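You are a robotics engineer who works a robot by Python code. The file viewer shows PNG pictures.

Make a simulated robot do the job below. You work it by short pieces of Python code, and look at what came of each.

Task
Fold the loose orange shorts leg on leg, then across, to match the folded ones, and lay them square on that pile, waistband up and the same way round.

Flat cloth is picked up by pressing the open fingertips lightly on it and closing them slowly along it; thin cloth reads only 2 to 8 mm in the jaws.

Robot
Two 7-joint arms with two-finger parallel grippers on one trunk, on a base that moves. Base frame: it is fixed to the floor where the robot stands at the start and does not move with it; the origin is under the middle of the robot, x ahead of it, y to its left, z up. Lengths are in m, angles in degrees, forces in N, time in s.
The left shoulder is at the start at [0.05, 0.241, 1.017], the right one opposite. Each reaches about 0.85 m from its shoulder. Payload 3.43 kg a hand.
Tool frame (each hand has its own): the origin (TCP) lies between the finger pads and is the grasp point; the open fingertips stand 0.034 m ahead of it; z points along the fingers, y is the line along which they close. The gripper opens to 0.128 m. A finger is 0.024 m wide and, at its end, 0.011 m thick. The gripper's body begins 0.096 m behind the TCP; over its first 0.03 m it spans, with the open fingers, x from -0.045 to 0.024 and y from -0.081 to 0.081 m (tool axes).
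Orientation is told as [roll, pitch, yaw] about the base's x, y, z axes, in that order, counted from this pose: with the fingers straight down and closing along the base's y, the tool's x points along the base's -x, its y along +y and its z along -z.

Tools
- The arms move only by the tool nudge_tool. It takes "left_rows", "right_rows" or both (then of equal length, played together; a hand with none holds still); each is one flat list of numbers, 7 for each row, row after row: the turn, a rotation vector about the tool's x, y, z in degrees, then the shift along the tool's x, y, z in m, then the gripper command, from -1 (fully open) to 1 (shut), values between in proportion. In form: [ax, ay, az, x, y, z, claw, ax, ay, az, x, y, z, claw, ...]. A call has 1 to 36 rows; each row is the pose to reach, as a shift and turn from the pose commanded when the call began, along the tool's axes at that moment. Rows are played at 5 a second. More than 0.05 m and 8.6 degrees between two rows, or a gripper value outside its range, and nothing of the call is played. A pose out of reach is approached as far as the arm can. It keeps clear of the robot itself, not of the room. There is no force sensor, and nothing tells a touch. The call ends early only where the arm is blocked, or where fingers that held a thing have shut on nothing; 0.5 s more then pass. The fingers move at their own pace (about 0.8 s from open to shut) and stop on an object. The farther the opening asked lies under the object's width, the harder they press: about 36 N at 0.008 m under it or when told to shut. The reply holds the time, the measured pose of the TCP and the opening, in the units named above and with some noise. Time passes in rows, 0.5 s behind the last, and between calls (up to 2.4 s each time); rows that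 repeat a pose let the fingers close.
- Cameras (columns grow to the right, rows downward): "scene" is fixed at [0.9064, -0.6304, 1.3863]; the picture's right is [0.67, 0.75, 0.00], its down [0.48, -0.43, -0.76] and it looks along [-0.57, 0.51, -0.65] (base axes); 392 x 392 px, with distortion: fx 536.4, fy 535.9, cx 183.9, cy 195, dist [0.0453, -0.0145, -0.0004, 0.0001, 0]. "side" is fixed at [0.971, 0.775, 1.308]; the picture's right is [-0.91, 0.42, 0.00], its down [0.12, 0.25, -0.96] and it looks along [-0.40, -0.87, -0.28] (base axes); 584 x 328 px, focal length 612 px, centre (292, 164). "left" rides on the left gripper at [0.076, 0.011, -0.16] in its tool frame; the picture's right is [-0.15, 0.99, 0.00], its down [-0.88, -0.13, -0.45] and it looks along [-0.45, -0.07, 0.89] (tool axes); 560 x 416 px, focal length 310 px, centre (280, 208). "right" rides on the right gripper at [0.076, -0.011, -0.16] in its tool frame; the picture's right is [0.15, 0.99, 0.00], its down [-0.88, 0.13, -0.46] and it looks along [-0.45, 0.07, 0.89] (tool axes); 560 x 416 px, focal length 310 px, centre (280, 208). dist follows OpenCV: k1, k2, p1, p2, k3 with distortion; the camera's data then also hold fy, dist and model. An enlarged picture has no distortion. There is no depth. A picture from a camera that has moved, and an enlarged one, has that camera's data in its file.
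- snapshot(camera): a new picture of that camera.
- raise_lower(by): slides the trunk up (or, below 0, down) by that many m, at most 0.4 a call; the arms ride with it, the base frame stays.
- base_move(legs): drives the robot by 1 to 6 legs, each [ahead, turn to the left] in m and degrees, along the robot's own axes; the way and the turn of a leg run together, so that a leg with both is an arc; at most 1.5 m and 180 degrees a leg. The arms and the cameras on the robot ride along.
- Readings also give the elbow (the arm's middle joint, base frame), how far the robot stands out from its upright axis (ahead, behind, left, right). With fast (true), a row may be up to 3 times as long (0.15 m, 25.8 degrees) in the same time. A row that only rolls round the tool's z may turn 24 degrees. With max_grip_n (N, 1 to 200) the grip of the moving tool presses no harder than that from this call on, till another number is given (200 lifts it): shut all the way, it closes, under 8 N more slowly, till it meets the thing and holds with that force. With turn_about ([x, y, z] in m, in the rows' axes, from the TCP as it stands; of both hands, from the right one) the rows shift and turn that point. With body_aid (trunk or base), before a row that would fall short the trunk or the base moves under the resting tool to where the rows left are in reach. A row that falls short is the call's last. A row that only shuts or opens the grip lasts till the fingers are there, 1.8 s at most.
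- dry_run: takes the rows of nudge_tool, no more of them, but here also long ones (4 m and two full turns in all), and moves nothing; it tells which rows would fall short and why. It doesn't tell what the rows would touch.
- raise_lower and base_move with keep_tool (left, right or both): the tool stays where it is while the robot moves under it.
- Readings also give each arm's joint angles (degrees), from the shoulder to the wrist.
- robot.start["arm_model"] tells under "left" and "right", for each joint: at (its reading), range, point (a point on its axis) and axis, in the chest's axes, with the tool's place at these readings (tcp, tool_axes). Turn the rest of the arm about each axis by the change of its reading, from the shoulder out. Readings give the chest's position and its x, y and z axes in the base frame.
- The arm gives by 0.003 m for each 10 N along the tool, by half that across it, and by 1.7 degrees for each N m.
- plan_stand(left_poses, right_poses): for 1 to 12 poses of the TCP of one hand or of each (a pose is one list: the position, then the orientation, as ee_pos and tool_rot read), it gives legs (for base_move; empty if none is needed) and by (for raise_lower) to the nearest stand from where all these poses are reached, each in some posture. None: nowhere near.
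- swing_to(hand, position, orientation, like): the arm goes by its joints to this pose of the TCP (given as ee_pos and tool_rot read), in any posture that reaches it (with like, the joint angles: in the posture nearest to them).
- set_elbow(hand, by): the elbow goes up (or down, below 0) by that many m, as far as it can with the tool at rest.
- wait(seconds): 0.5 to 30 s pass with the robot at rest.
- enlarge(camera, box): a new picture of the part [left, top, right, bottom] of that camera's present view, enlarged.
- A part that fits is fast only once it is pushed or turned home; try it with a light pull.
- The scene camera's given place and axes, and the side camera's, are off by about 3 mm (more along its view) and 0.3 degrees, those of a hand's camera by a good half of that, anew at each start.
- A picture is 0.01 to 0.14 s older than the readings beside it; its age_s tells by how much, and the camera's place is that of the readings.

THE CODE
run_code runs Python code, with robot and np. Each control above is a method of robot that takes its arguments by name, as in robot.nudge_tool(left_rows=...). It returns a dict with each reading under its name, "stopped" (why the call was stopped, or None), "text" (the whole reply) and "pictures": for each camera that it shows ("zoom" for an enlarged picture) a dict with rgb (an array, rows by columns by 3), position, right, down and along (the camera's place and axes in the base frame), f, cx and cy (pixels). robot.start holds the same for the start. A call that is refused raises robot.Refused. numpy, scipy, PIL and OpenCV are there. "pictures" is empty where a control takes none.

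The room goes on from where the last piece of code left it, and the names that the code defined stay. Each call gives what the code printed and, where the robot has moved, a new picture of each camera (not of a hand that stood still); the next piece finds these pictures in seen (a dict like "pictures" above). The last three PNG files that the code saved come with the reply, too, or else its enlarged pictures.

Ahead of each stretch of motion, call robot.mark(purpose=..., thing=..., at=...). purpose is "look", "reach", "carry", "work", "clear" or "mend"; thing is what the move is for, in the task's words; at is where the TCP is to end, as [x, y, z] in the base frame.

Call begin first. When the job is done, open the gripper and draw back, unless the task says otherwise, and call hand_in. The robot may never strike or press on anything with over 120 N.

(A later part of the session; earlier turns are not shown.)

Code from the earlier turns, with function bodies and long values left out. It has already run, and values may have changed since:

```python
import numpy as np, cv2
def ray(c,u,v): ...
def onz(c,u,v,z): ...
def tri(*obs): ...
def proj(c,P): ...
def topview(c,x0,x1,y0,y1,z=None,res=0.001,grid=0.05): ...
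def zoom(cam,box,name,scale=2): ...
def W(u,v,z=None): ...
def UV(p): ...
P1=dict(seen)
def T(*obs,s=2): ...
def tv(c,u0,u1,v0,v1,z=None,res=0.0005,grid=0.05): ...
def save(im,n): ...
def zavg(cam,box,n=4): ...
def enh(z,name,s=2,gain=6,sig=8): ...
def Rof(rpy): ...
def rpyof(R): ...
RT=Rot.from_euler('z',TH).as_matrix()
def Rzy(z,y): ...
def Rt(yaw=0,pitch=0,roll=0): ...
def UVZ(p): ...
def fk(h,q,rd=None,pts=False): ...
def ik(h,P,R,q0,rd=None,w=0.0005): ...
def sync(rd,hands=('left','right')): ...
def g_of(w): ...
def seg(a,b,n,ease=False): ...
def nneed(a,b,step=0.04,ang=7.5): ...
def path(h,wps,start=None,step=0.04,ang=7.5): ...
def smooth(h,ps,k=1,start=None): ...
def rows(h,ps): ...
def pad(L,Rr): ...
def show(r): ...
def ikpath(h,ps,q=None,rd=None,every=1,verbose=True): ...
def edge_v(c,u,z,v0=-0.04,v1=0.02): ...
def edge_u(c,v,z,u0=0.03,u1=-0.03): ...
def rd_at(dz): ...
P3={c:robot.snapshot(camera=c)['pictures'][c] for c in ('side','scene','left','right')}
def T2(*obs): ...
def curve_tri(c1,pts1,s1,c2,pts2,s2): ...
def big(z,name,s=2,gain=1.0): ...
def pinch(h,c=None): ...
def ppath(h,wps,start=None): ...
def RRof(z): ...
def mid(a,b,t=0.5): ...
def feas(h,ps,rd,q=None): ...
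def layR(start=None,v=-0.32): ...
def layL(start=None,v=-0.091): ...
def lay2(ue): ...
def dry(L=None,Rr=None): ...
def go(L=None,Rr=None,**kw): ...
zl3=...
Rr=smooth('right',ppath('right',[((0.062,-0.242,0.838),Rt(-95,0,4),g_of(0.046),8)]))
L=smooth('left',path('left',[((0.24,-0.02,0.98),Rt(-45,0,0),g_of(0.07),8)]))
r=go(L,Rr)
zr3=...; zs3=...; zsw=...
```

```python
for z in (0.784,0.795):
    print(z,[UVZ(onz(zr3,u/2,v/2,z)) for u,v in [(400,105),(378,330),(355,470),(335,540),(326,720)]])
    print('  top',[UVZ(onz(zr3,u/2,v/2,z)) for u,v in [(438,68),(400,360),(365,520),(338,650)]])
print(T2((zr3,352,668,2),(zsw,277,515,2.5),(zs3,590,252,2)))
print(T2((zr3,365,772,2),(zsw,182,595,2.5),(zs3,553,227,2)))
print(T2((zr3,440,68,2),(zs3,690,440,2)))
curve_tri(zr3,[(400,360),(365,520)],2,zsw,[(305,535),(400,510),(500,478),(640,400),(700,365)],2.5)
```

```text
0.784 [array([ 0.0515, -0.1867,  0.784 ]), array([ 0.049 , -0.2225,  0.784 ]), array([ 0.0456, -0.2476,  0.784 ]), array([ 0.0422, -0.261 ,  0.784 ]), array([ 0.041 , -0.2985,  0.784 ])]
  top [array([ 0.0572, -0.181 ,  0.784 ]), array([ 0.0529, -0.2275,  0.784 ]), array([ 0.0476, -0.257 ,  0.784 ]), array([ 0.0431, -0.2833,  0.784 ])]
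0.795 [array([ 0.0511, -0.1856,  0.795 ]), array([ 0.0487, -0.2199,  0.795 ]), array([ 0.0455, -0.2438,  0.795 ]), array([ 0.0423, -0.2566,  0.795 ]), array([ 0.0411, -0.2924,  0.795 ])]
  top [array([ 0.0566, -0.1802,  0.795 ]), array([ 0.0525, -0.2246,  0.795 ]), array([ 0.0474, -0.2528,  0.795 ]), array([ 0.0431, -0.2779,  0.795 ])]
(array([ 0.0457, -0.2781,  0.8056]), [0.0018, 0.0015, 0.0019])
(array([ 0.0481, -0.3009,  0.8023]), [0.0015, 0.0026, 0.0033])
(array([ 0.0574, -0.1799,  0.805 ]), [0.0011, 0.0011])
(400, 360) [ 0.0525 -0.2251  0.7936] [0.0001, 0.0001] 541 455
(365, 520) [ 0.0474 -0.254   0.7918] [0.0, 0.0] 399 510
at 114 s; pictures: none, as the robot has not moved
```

```python
robot.mark(purpose='reach',thing='waistband of the half-folded shorts',at=list(W(0.074,-0.24,0.818)))
Rg=Rt(-97,0,8)
Rr=ppath('right',[((0.061,-0.239,0.803),Rg,g_of(0.043),2),((0.061,-0.239,0.7835),Rg,None,2),(None,None,None,1),((0.070,-0.240,0.7825),Rg,g_of(0.022),3),((0.078,-0.241,0.7845),Rg,1.0,3),(None,None,None,1)])
r=go(None,Rr)
if r:
    zr3=zavg('right',[180,40,420,220],2);big(zr3,'a.png',2,0.9)
    zsw=zavg('scene',[100,195,220,295],2);big(zsw,'b.png',2.5,1.1)
    zs3=zavg('side',[260,205,350,275],2);big(zs3,'c.png',2,1.0)
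```

```text
12 rows; every row is in reach
t 116.5 stopped None chest z 1.057
left uvz [ 0.2397 -0.0191  0.9803] rot [-0.1, 0.1, -51.0] w 0.0692 q [117.6, 46.3, -97.9, 98.3, 110.8, -99.4, 7.0] elb [0.0439 0.2008 1.161 ] err [-0.0002  0.0009  0.0003]
right uvz [ 0.0705 -0.2381  0.8209] rot [7.6, 0.3, -102.9] w 0.0059 q [104.1, 6.4, -100.3, 124.0, -89.5, 79.1, 34.3] elb [ 0.1495 -0.505   1.129 ] err [-0.0025  0.0027  0.0027]
at 117 s; pictures: scene, right, side, a.png, b.png, c.png
```

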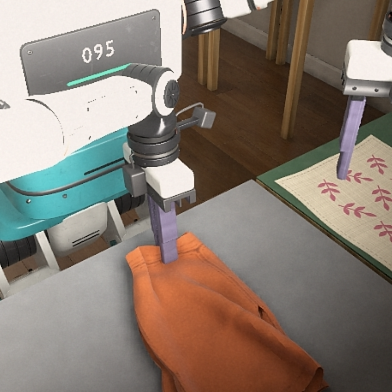

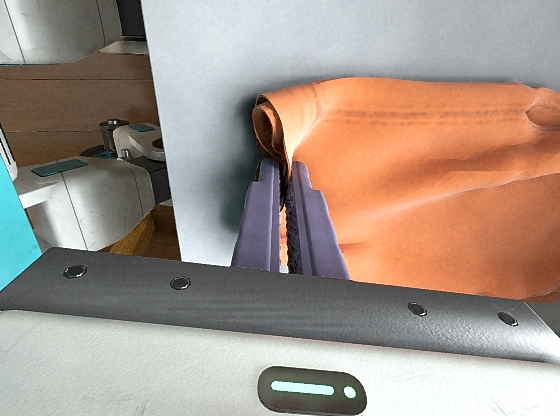

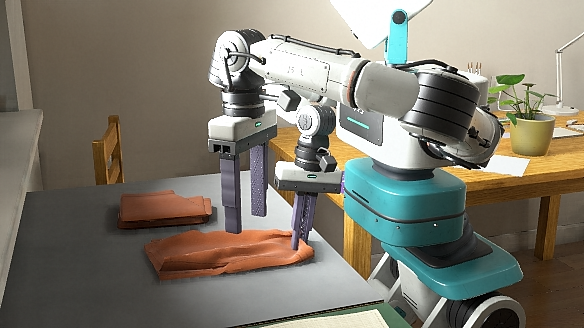

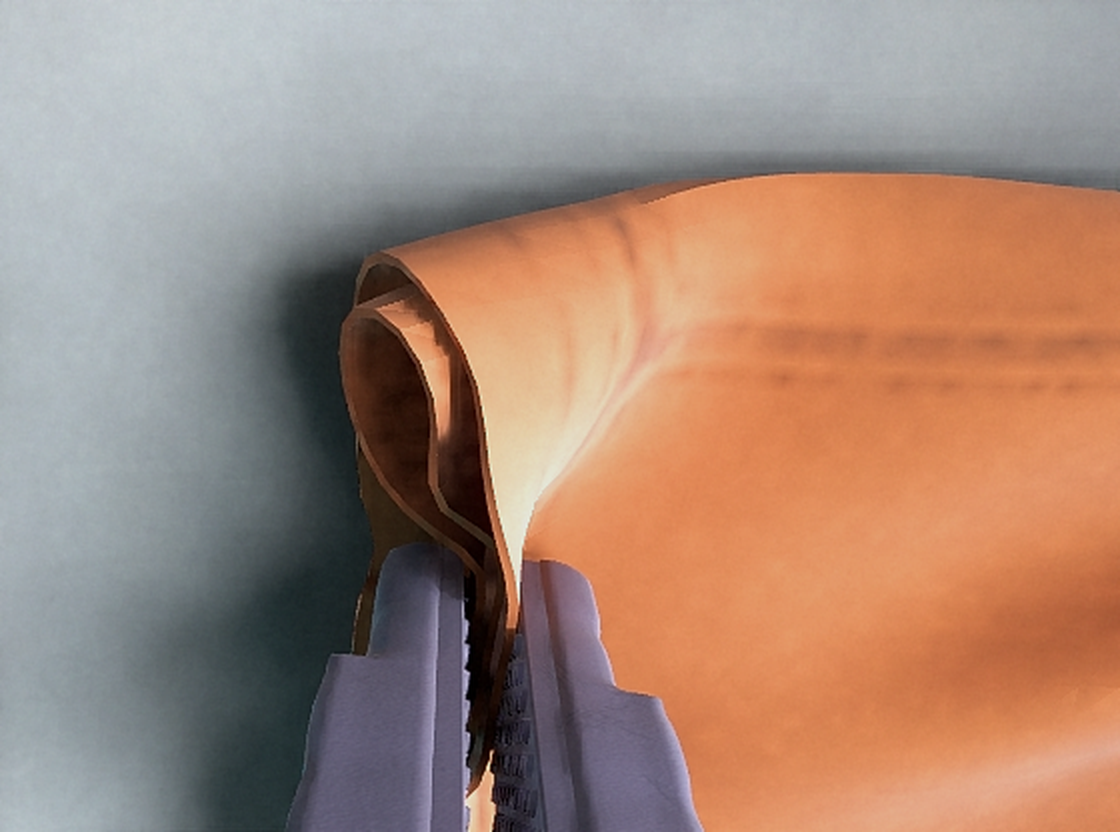

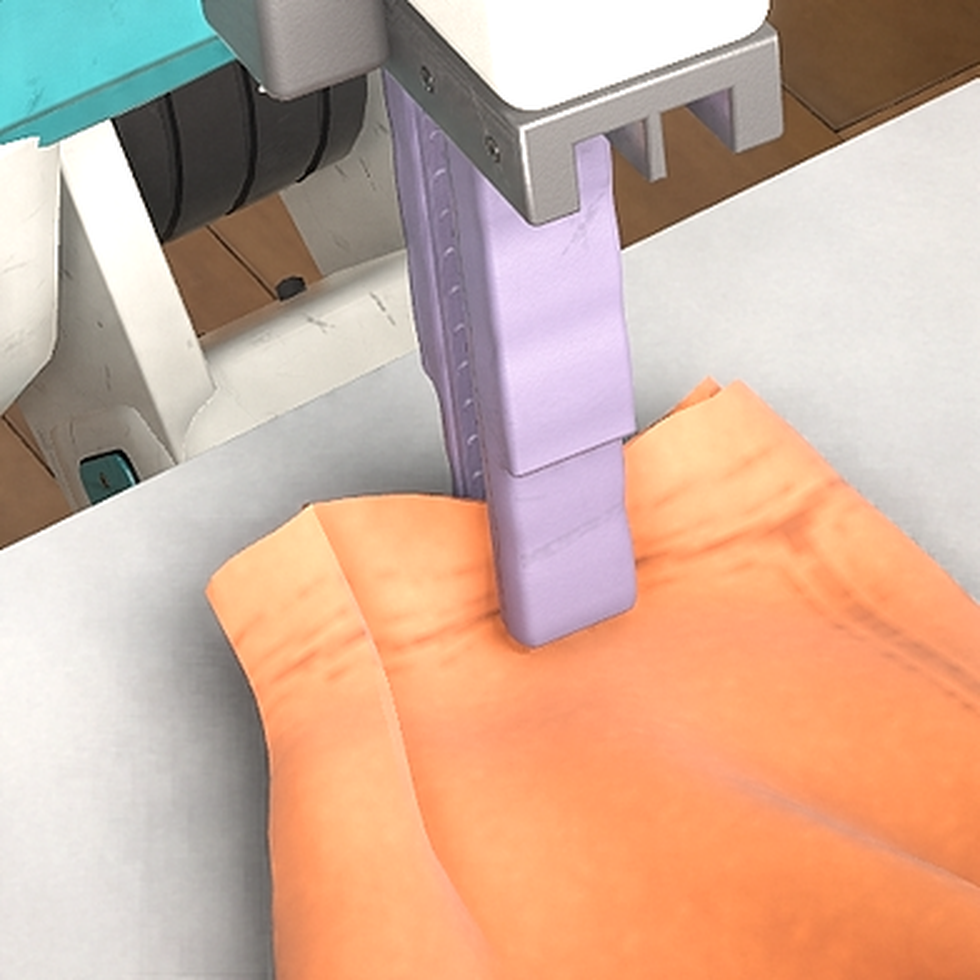

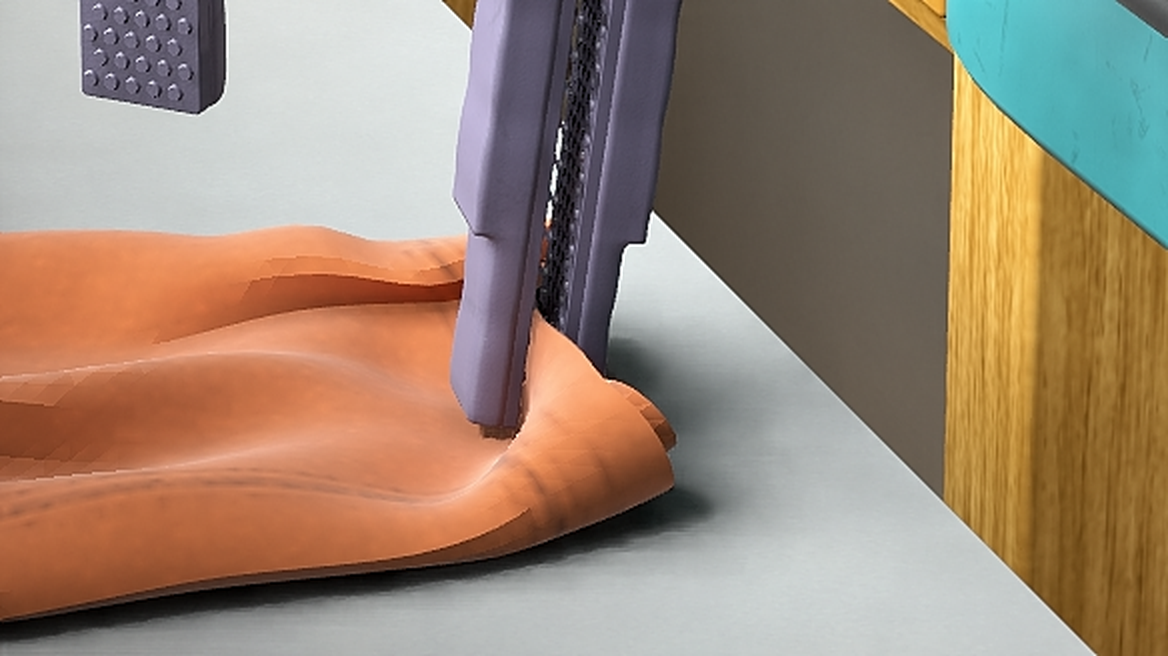

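```python
robot.mark(purpose='work',thing='loose orange shorts: fold across',at=list(W(0.387,-0.243,0.845)))
Rr=ppath('right',[((0.085,-0.240,0.83),Rt(-96,0,10),1,2),((0.125,-0.240,0.888),Rt(-94,0,12),1,2),((0.18,-0.240,0.924),Rt(-92,0,10),1,2),((0.24,-0.240,0.936),Rt(-90,-2,6),1,2),((0.30,-0.240,0.918),Rt(-88,-4,3),1,2)])
Rr2=ppath('right',[((0.35,-0.24,0.872),Rt(-86,-6,4),1,2),((0.387,-0.24,0.812),Rt(-85,-6,6),1,3)],start=Rr[-1])
if dry(None,Rr+Rr2):
    r=go(None,smooth('right',Rr))
    zs3=zavg('side',[120,160,350,298],1);big(zs3,'a.png',2.5,1.3)
    zl3=zavg('left',[0,120,320,330],1);big(zl3,'b.png',2,1.3)
```

```text
15 rows; every row is in reach
10 rows; every row is in reach
t 119.0 stopped None chest z 1.0574
left uvz [ 0.2403 -0.0193  0.9804] rot [-0.1, 0.1, -51.0] w 0.0692 q [117.6, 46.3, -97.9, 98.3, 110.7, -99.4, 7.0] elb [0.0439 0.2008 1.161 ] err [0.0004 0.0007 0.0004]
right uvz [ 0.2986 -0.2425  0.95  ] rot [2.8, 4.3, -94.1] w 0.0043 q [105.6, 9.5, -89.3, 73.0, -76.7, 92.5, -26.9] elb [ 0.1452 -0.5215  1.141 ] err [ 0.0002 -0.0001 -0.0019]
at 120 s; pictures: scene, right, side, a.png, b.png
```

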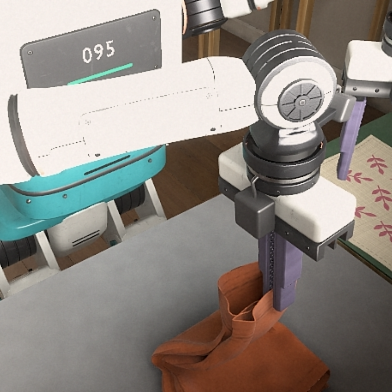

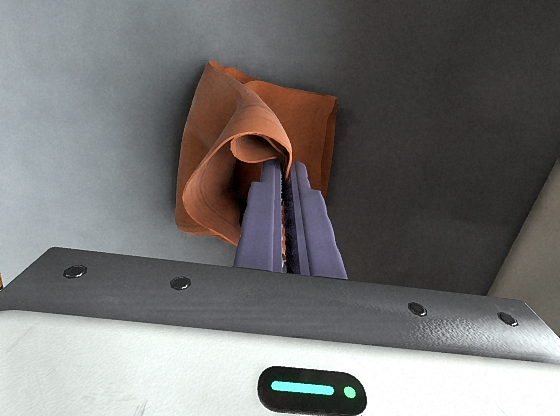

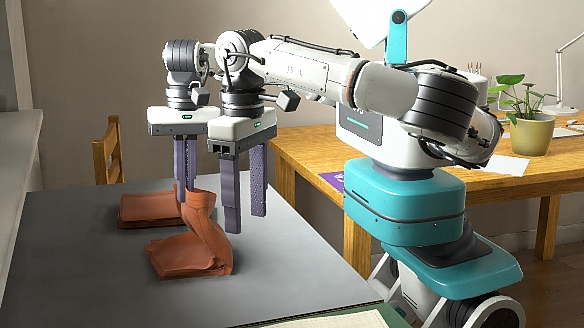

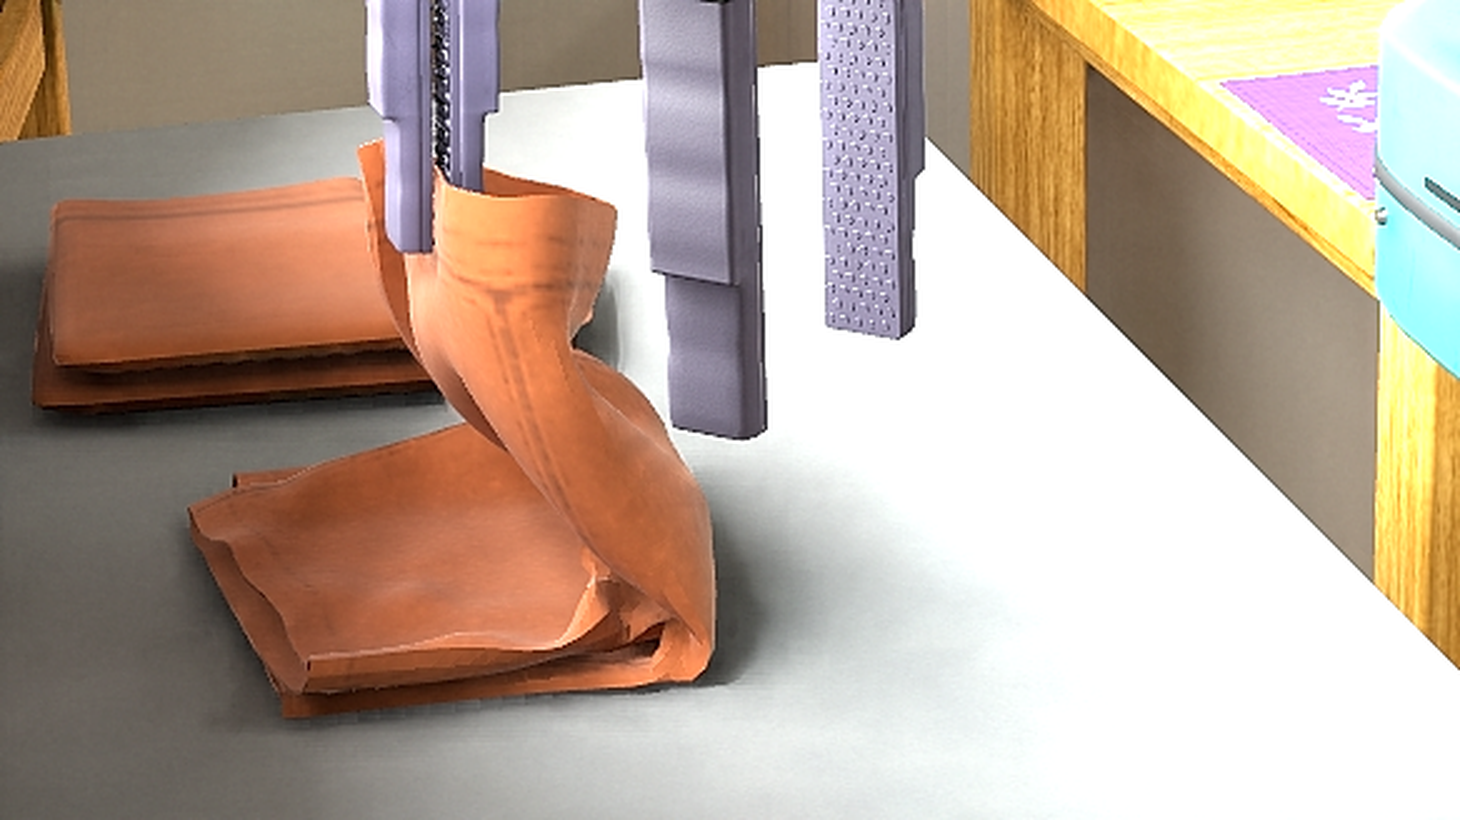

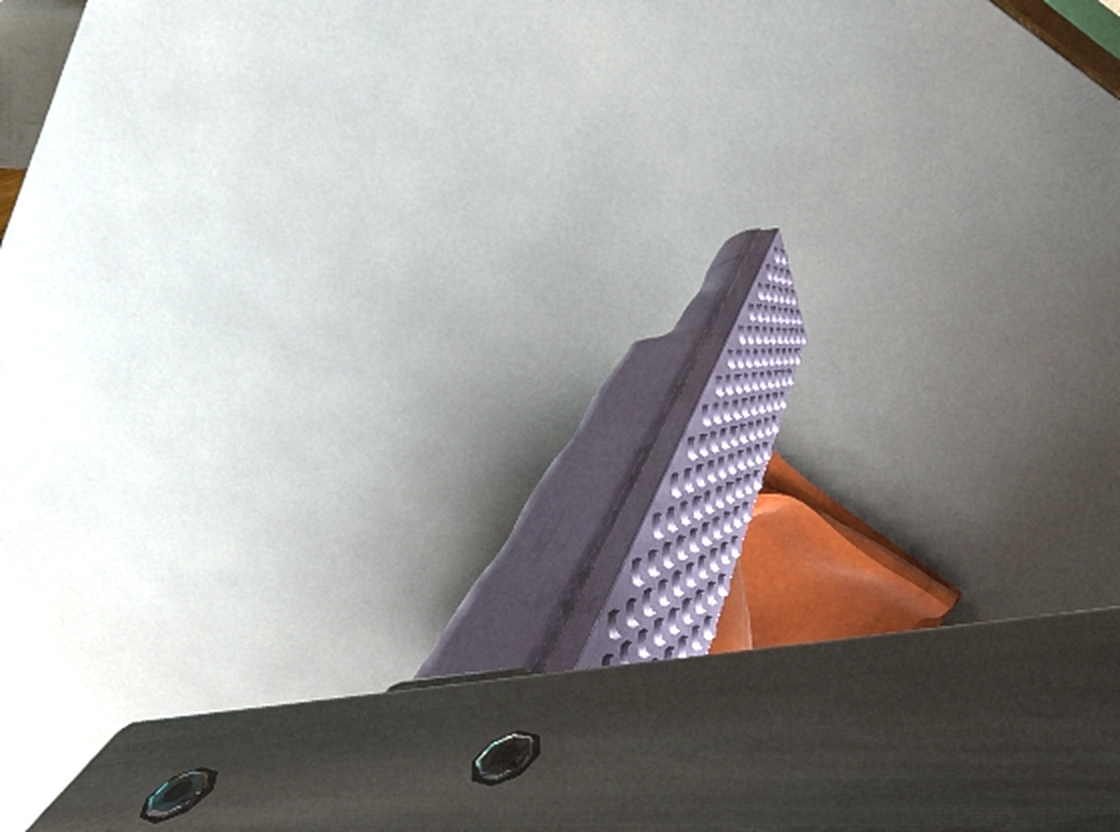

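```python
zr3=zavg('right',[150,45,370,260],2);big(zr3,'a.png',2,1.2)
zsw=zavg('scene',[140,240,340,392],2);big(zsw,'b.png',2.8,1.2)
```

```text
at 122 s; pictures: a.png, b.png
```

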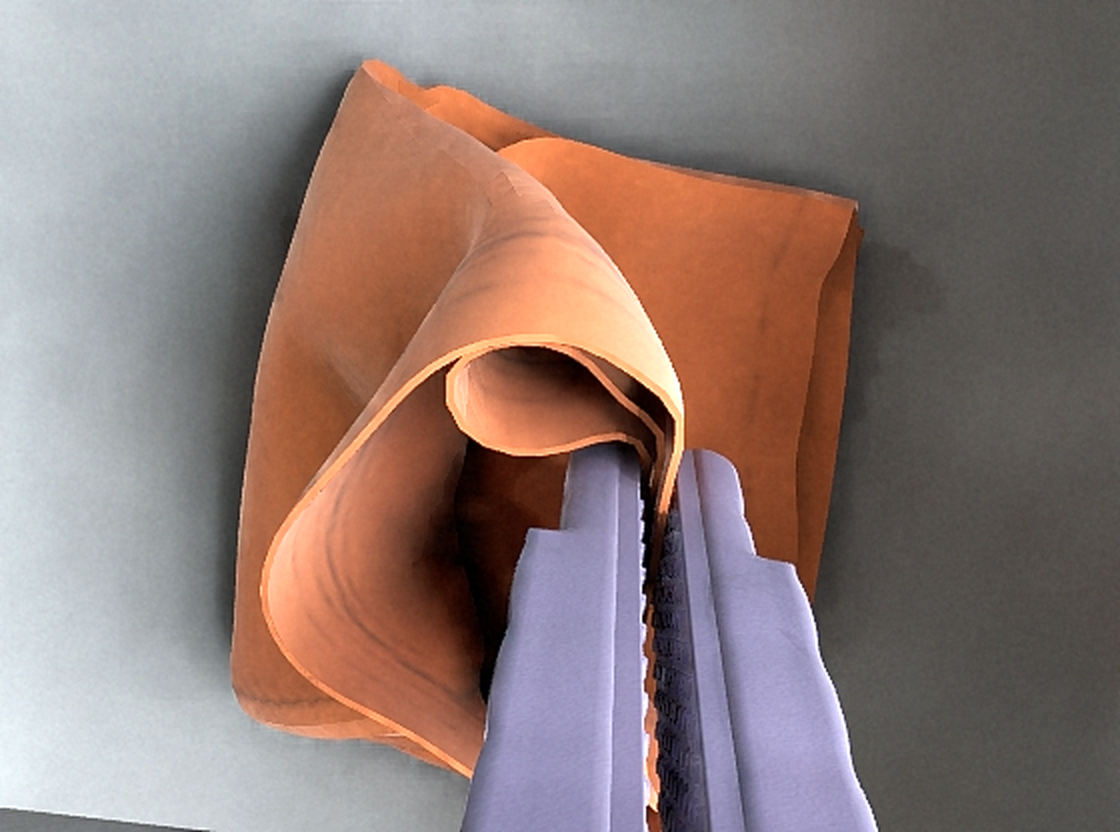

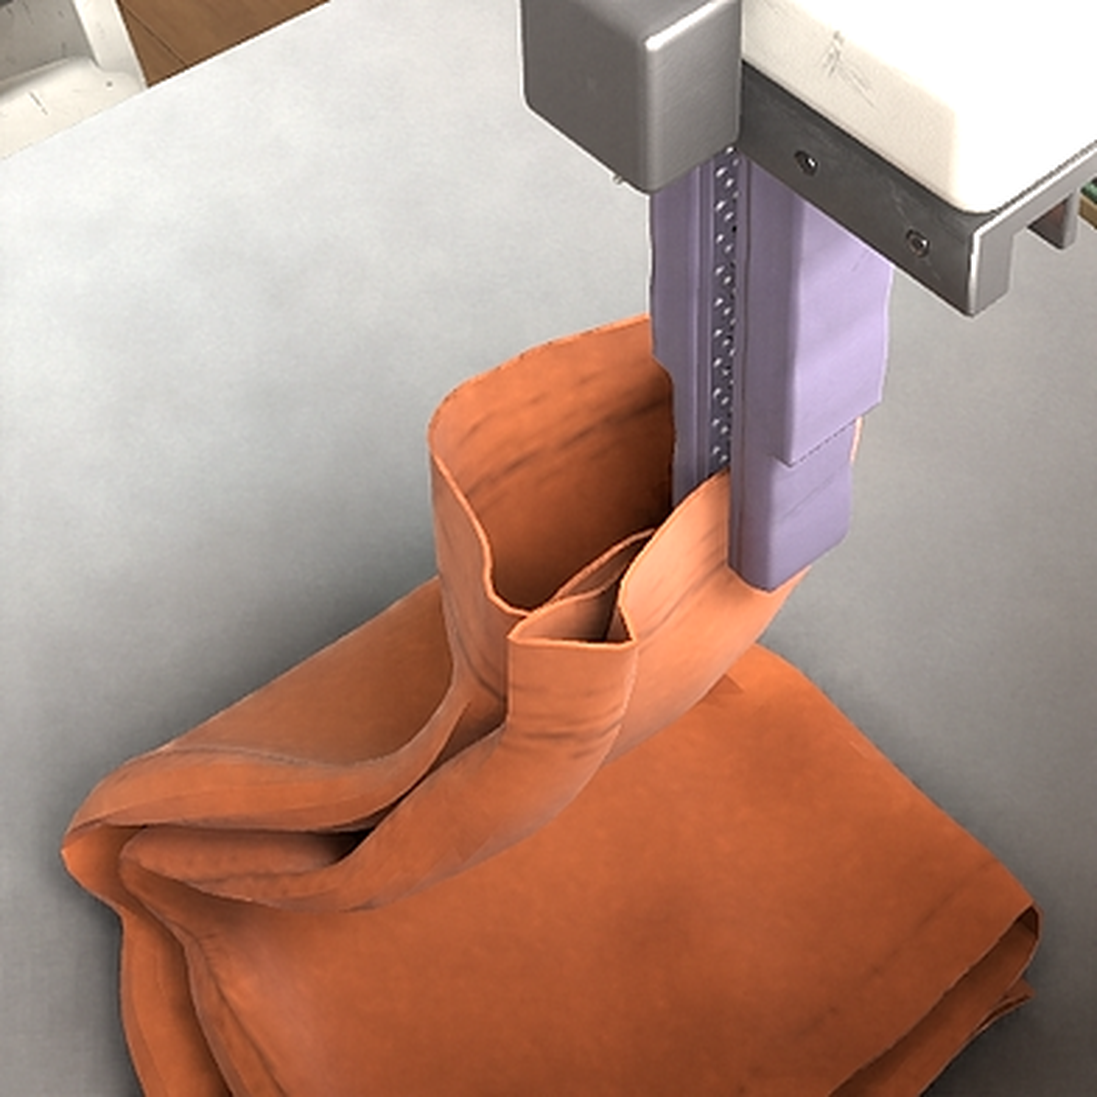

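```python
Rr=ppath('right',[((0.352,-0.242,0.872),Rt(-86,-6,3),1,2),((0.388,-0.244,0.806),Rt(-85,-7,4),1,3)])
r=go(None,Rr)
if r:
    zs3=zavg('side',[110,190,270,300],1);big(zs3,'a.png',2.5,1.3)
    zr3=zavg('right',[60,45,380,285],1);big(zr3,'b.png',2,1.2)
```

```text
5 rows; every row is in reach
t 123.8 stopped None chest z 1.0575
left uvz [ 0.2403 -0.0192  0.9803] rot [-0.1, 0.1, -51.0] w 0.0692 q [117.6, 46.3, -97.9, 98.3, 110.7, -99.4, 7.0] elb [0.0439 0.2008 1.161 ] err [0.0004 0.0008 0.0003]
right uvz [ 0.3858 -0.2489  0.8376] rot [4.0, 7.4, -91.4] w 0.0043 q [93.0, 3.9, -93.3, 51.7, -83.2, 81.5, -46.4] elb [ 0.1581 -0.491   1.072 ] err [-0.0002 -0.0006 -0.0021]
at 124 s; pictures: scene, right, side, a.png, b.png
```

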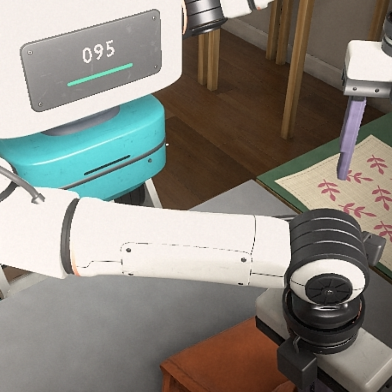

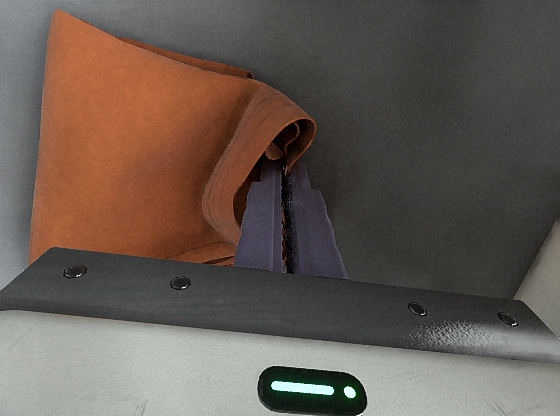

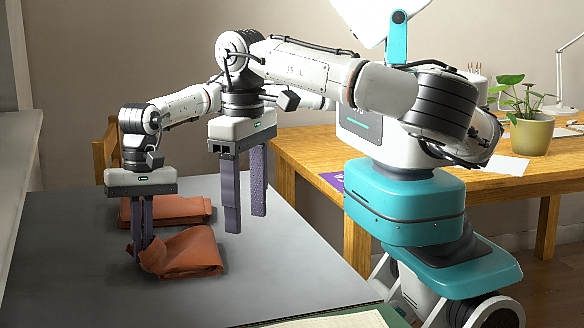

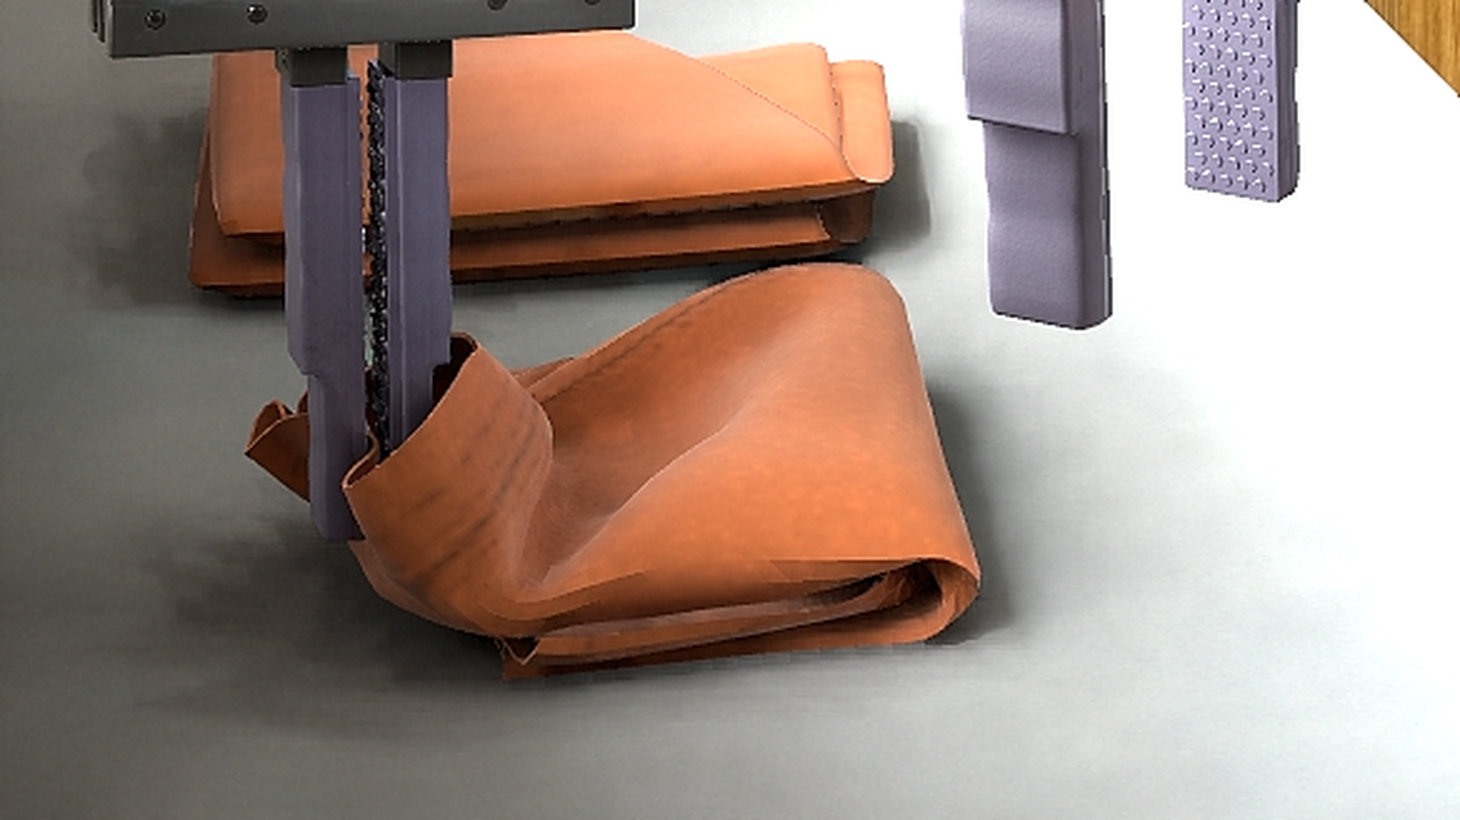

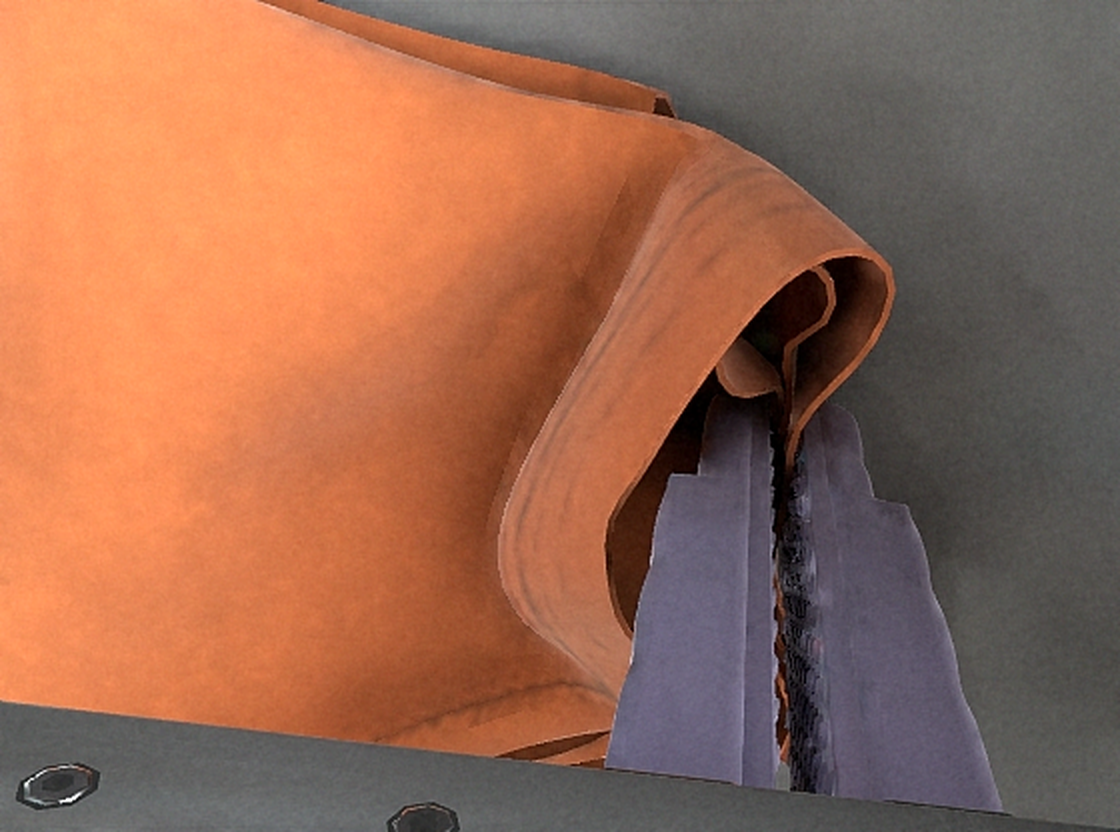

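```python
robot.mark(purpose='clear',thing='folded orange shorts',at=list(W(0.33,-0.33,0.95)))
Rr=ppath('right',[((0.402,-0.244,0.803),Rt(-85,-7,8),g_of(0.022),2),((0.432,-0.244,0.799),Rt(-85,-7,14),g_of(0.024),3),((0.45,-0.246,0.81),Rt(-85,-7,18),None,1),((0.445,-0.26,0.87),Rt(-86,-7,16),g_of(0.035),2),((0.30,-0.33,0.93),Rt(-90,-8,4),g_of(0.06),5)])
r=go(None,Rr)
if r:
    zs3=zavg('side',[110,190,270,300],1);big(zs3,'a.png',2.5,1.3)
    P8={c:robot.snapshot(camera=c)['pictures'][c] for c in ('right','scene','left')}
    save(tv(P8['right'],0.15,0.5,-0.55,-0.1,z=0.805,res=0.0004),'b.png')
```

```text
13 rows; every row is in reach
t 127.3 stopped None chest z 1.0575
left uvz [ 0.2405 -0.019   0.98  ] rot [-0.2, 0.1, -51.0] w 0.0692 q [117.5, 46.3, -97.9, 98.3, 110.8, -99.4, 7.0] elb [0.0438 0.2018 1.161 ] err [0.0006 0.001  0.    ]
right uvz [ 0.2969 -0.3351  0.962 ] rot [4.2, 8.2, -96.3] w 0.0603 q [106.6, 27.9, -88.6, 87.0, -75.4, 90.6, -28.3] elb [ 0.1203 -0.6177  1.139 ] err [-0.0008 -0.0003 -0.0016]
at 127 s; pictures: scene, right, side, a.png, b.png
```

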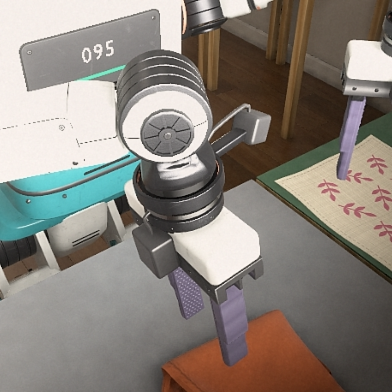

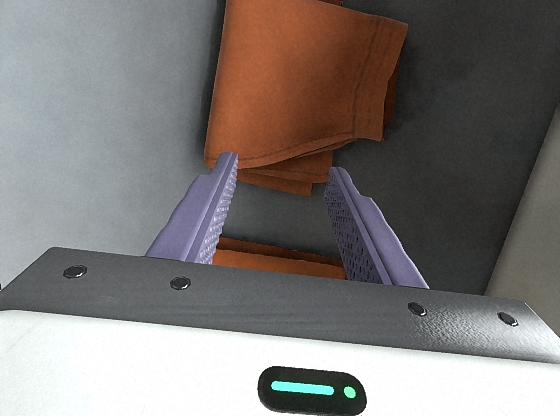

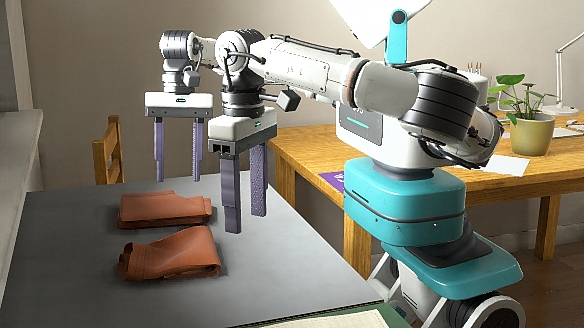

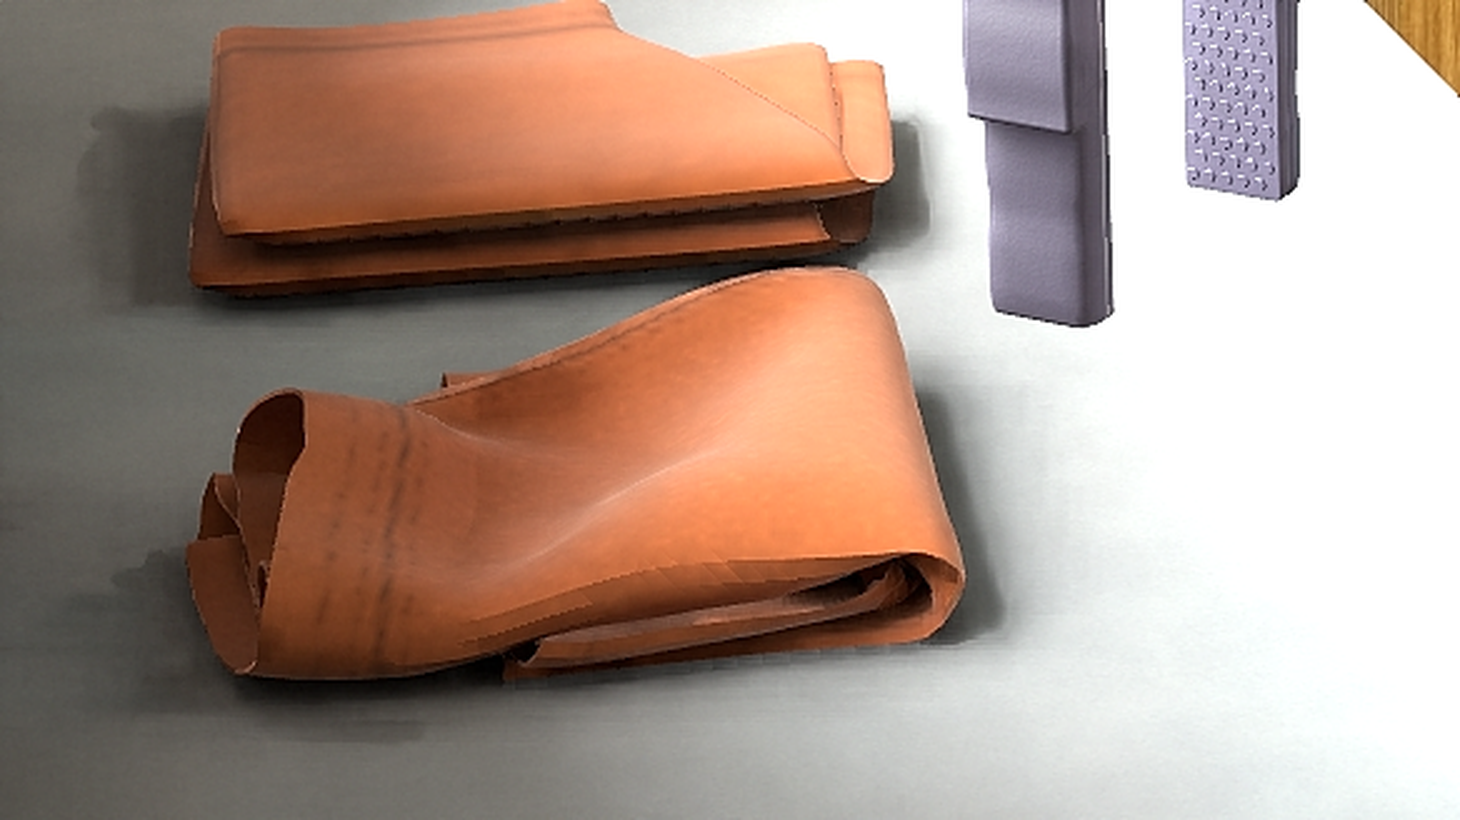

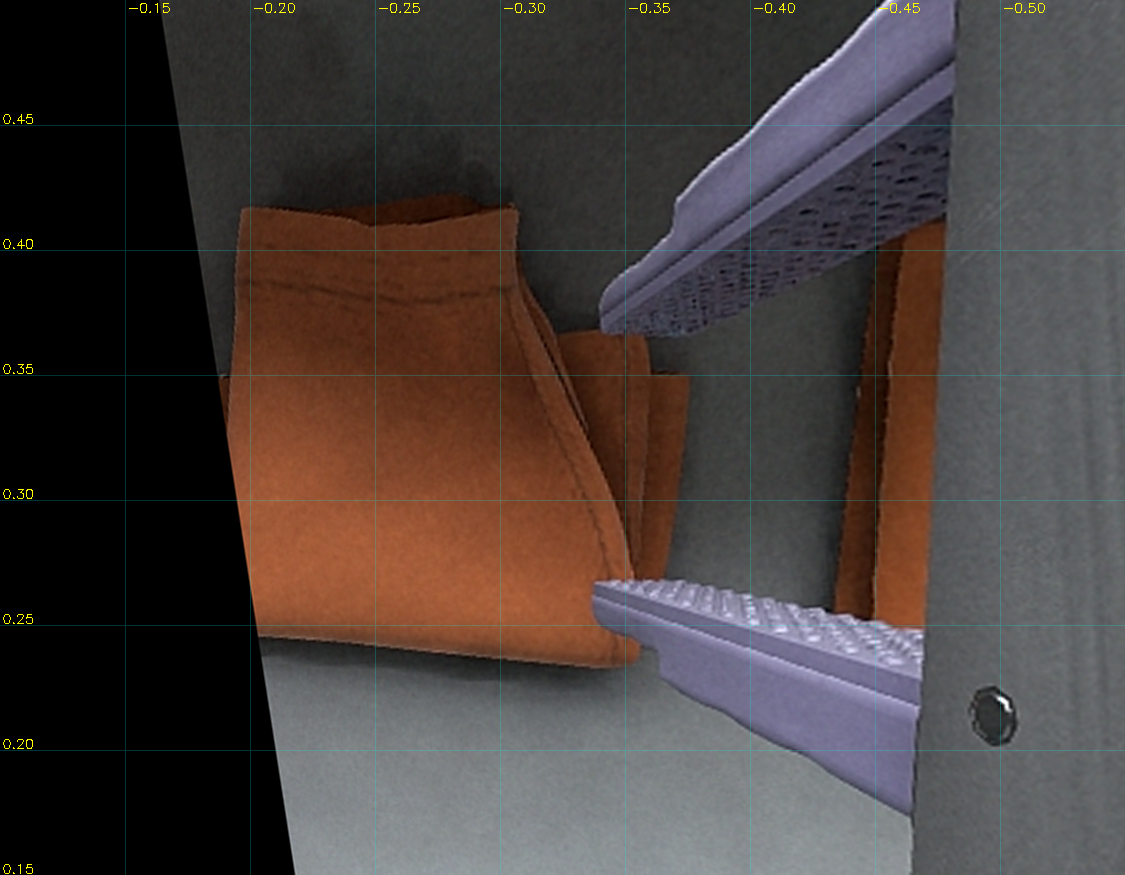

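```python
zr3=zavg('right',[170,0,450,210],2);big(zr3,'a.png',2,1.3)
save(tv(P3['right'],0.13,0.47,-0.72,-0.38,z=0.808,res=0.0004),'b.png')
save(tv(P1['left'],0.13,0.47,-0.72,-0.38,z=0.808,res=0.0004),'c.png')
print('fold inner nose',T2((zs3,962,585,2.5),(P8['scene'],279,310,1)))
print('fold outer top',T2((zs3,850,267,2.5),(P8['scene'],168,362,1)))
print('waist outer top',T2((zs3,298,390,2.5),(P8['right'],382,140,1)))
print('waist inner',T2((zs3,255,665,2.5),(P8['right'],408,24,1)))
```

```text
fold inner nose (array([ 0.252 , -0.1782,  0.7994]), [0.0018, 0.0018])
fold outer top (array([ 0.2436, -0.3517,  0.8194]), [0.0006, 0.0006])
waist outer top (array([ 0.4048, -0.3036,  0.8249]), [0.0041, 0.0041])
waist inner (array([ 0.4212, -0.1947,  0.7976]), [0.0008, 0.0008])
at 127 s; pictures: a.png, b.png, c.png
```

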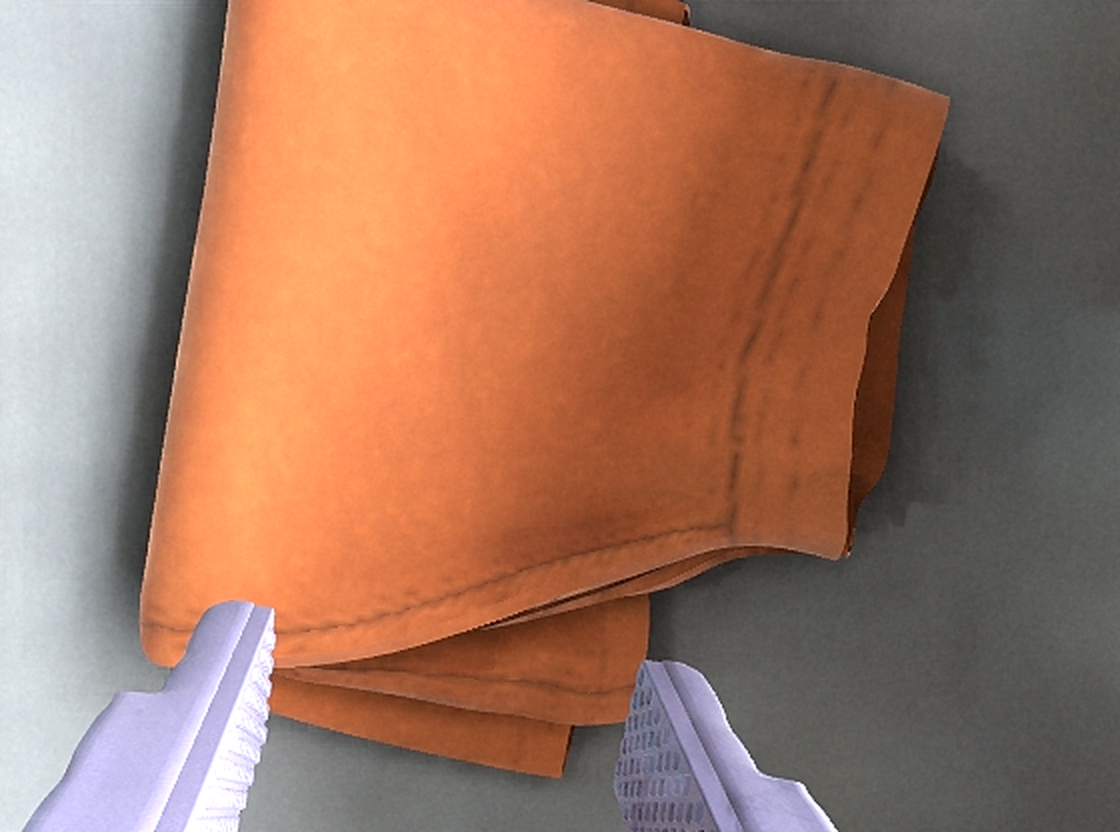

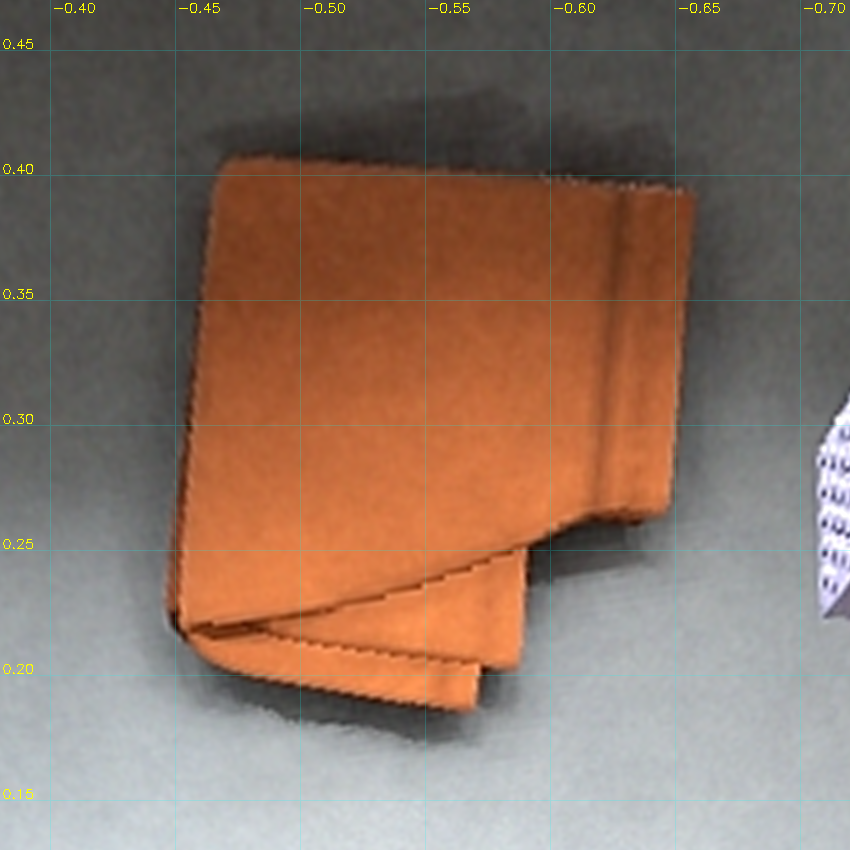

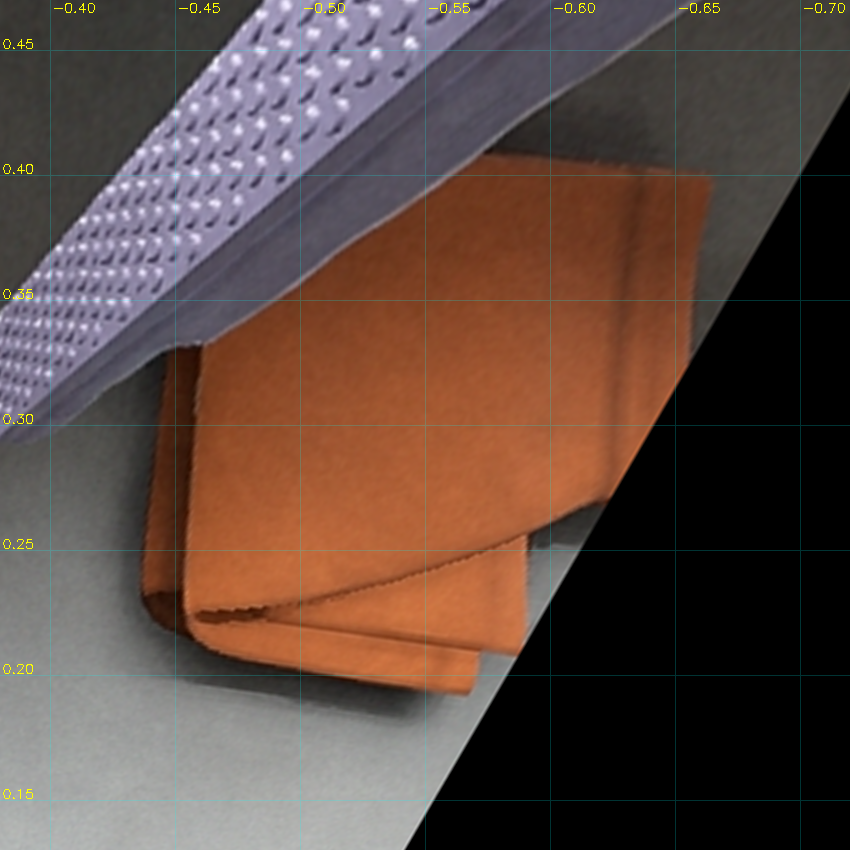

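```python
YA=-94.5
ax=np.array([np.cos(np.radians(YA+90)),np.sin(np.radians(YA+90))])
nose=np.array([0.240,-0.267]);far=nose+0.041*ax
def gp(w,th,zf,rows_,g=None):
    t=np.radians(th);c=far-ax*w/2*np.cos(t)
    return ((c[0],c[1],zf-w/2*np.sin(t)),Rt(YA,0,th),g_of(w) if g is None else g,rows_)
pre=ppath('right',[((0.252,-0.268,0.85),Rt(YA,0,9),g_of(0.058),4)])
pick=ppath('right',[gp(0.058,9,0.815,2),gp(0.058,9,0.7905,2),gp(0.058,9,0.7905,1),gp(0.04,13,0.7905,2),gp(0.026,19,0.7915,2),gp(0.012,26,0.793,2,1.0),gp(0.012,26,0.793,2,1.0)],start=pre[-1])
YB=YA-90
bx=np.array([np.cos(np.radians(YB+90)),np.sin(np.radians(YB+90))])
tgt=np.array([0.314,-0.466])+0.046*bx
def tp(s,z,th,n): 
    c=tgt+s*bx;return ((c[0],c[1],z),Rt(YB,0,th),1,n)
lift=ppath('right',[((0.285,-0.27,0.84),Rt(YA,0,40),1,2),((0.31,-0.275,0.92),Rt(YA,0,48),1,3),((0.32,-0.33,0.97),Rt(YA-15,0,50),1,3),tp(0.085,0.965,50,11)],start=pick[-1])
lay=ppath('right',[tp(0.075,0.925,50,2),tp(0.035,0.865,52,2),tp(0.0,0.822,54,3)],start=lift[-1])
print(tgt);ikpath('right',pre+pick+lift+lay,every=2)
dry(None,pre+pick[::3]+lift+lay)
```

```text
[ 0.3104 -0.5119]
right 42 [ 102.    5. -127.   69.  -90.  110.   60.] 0.0 0.0 elbow [ 0.1533 -0.501   1.1121]
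35 rows; every row is in reach
at 127 s; pictures: scene, side
```

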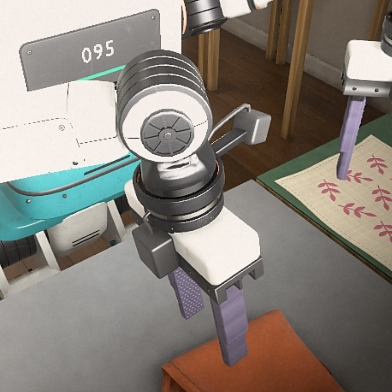

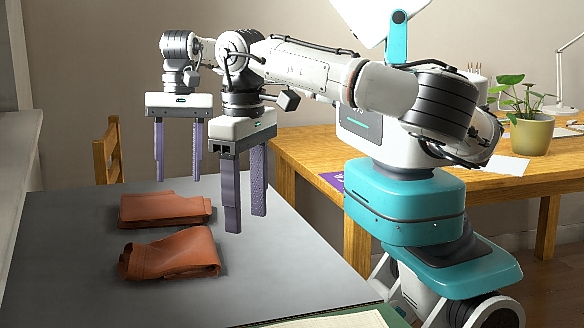

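```python
robot.mark(purpose='reach',thing='cross fold of the folded orange shorts',at=list(pick[-1][0]))
r=go(None,pre+pick)
if r:
    zs3=zavg('side',[110,190,270,300],1);big(zs3,'a.png',2.5,1.3)
    zr3=zavg('right',[170,0,470,230],1);big(zr3,'b.png',2,1.2)
```

```text
17 rows; every row is in reach
t 131.1 stopped None chest z 1.057
left uvz [ 0.2399 -0.0192  0.9805] rot [-0.1, 0.1, -51.0] w 0.0692 q [117.6, 46.2, -97.8, 98.3, 110.8, -99.4, 7.0] elb [0.0439 0.2008 1.161 ] err [-0.      0.0008  0.0005]
right uvz [ 0.2595 -0.2679  0.8213] rot [26.2, 0.2, -100.5] w 0.0078 q [101.8, 14.6, -106.4, 108.9, -109.8, 78.3, 13.3] elb [ 0.1473 -0.5505  1.114 ] err [-0.001   0.0008  0.0004]
at 131 s; pictures: scene, right, side, a.png, b.png
```

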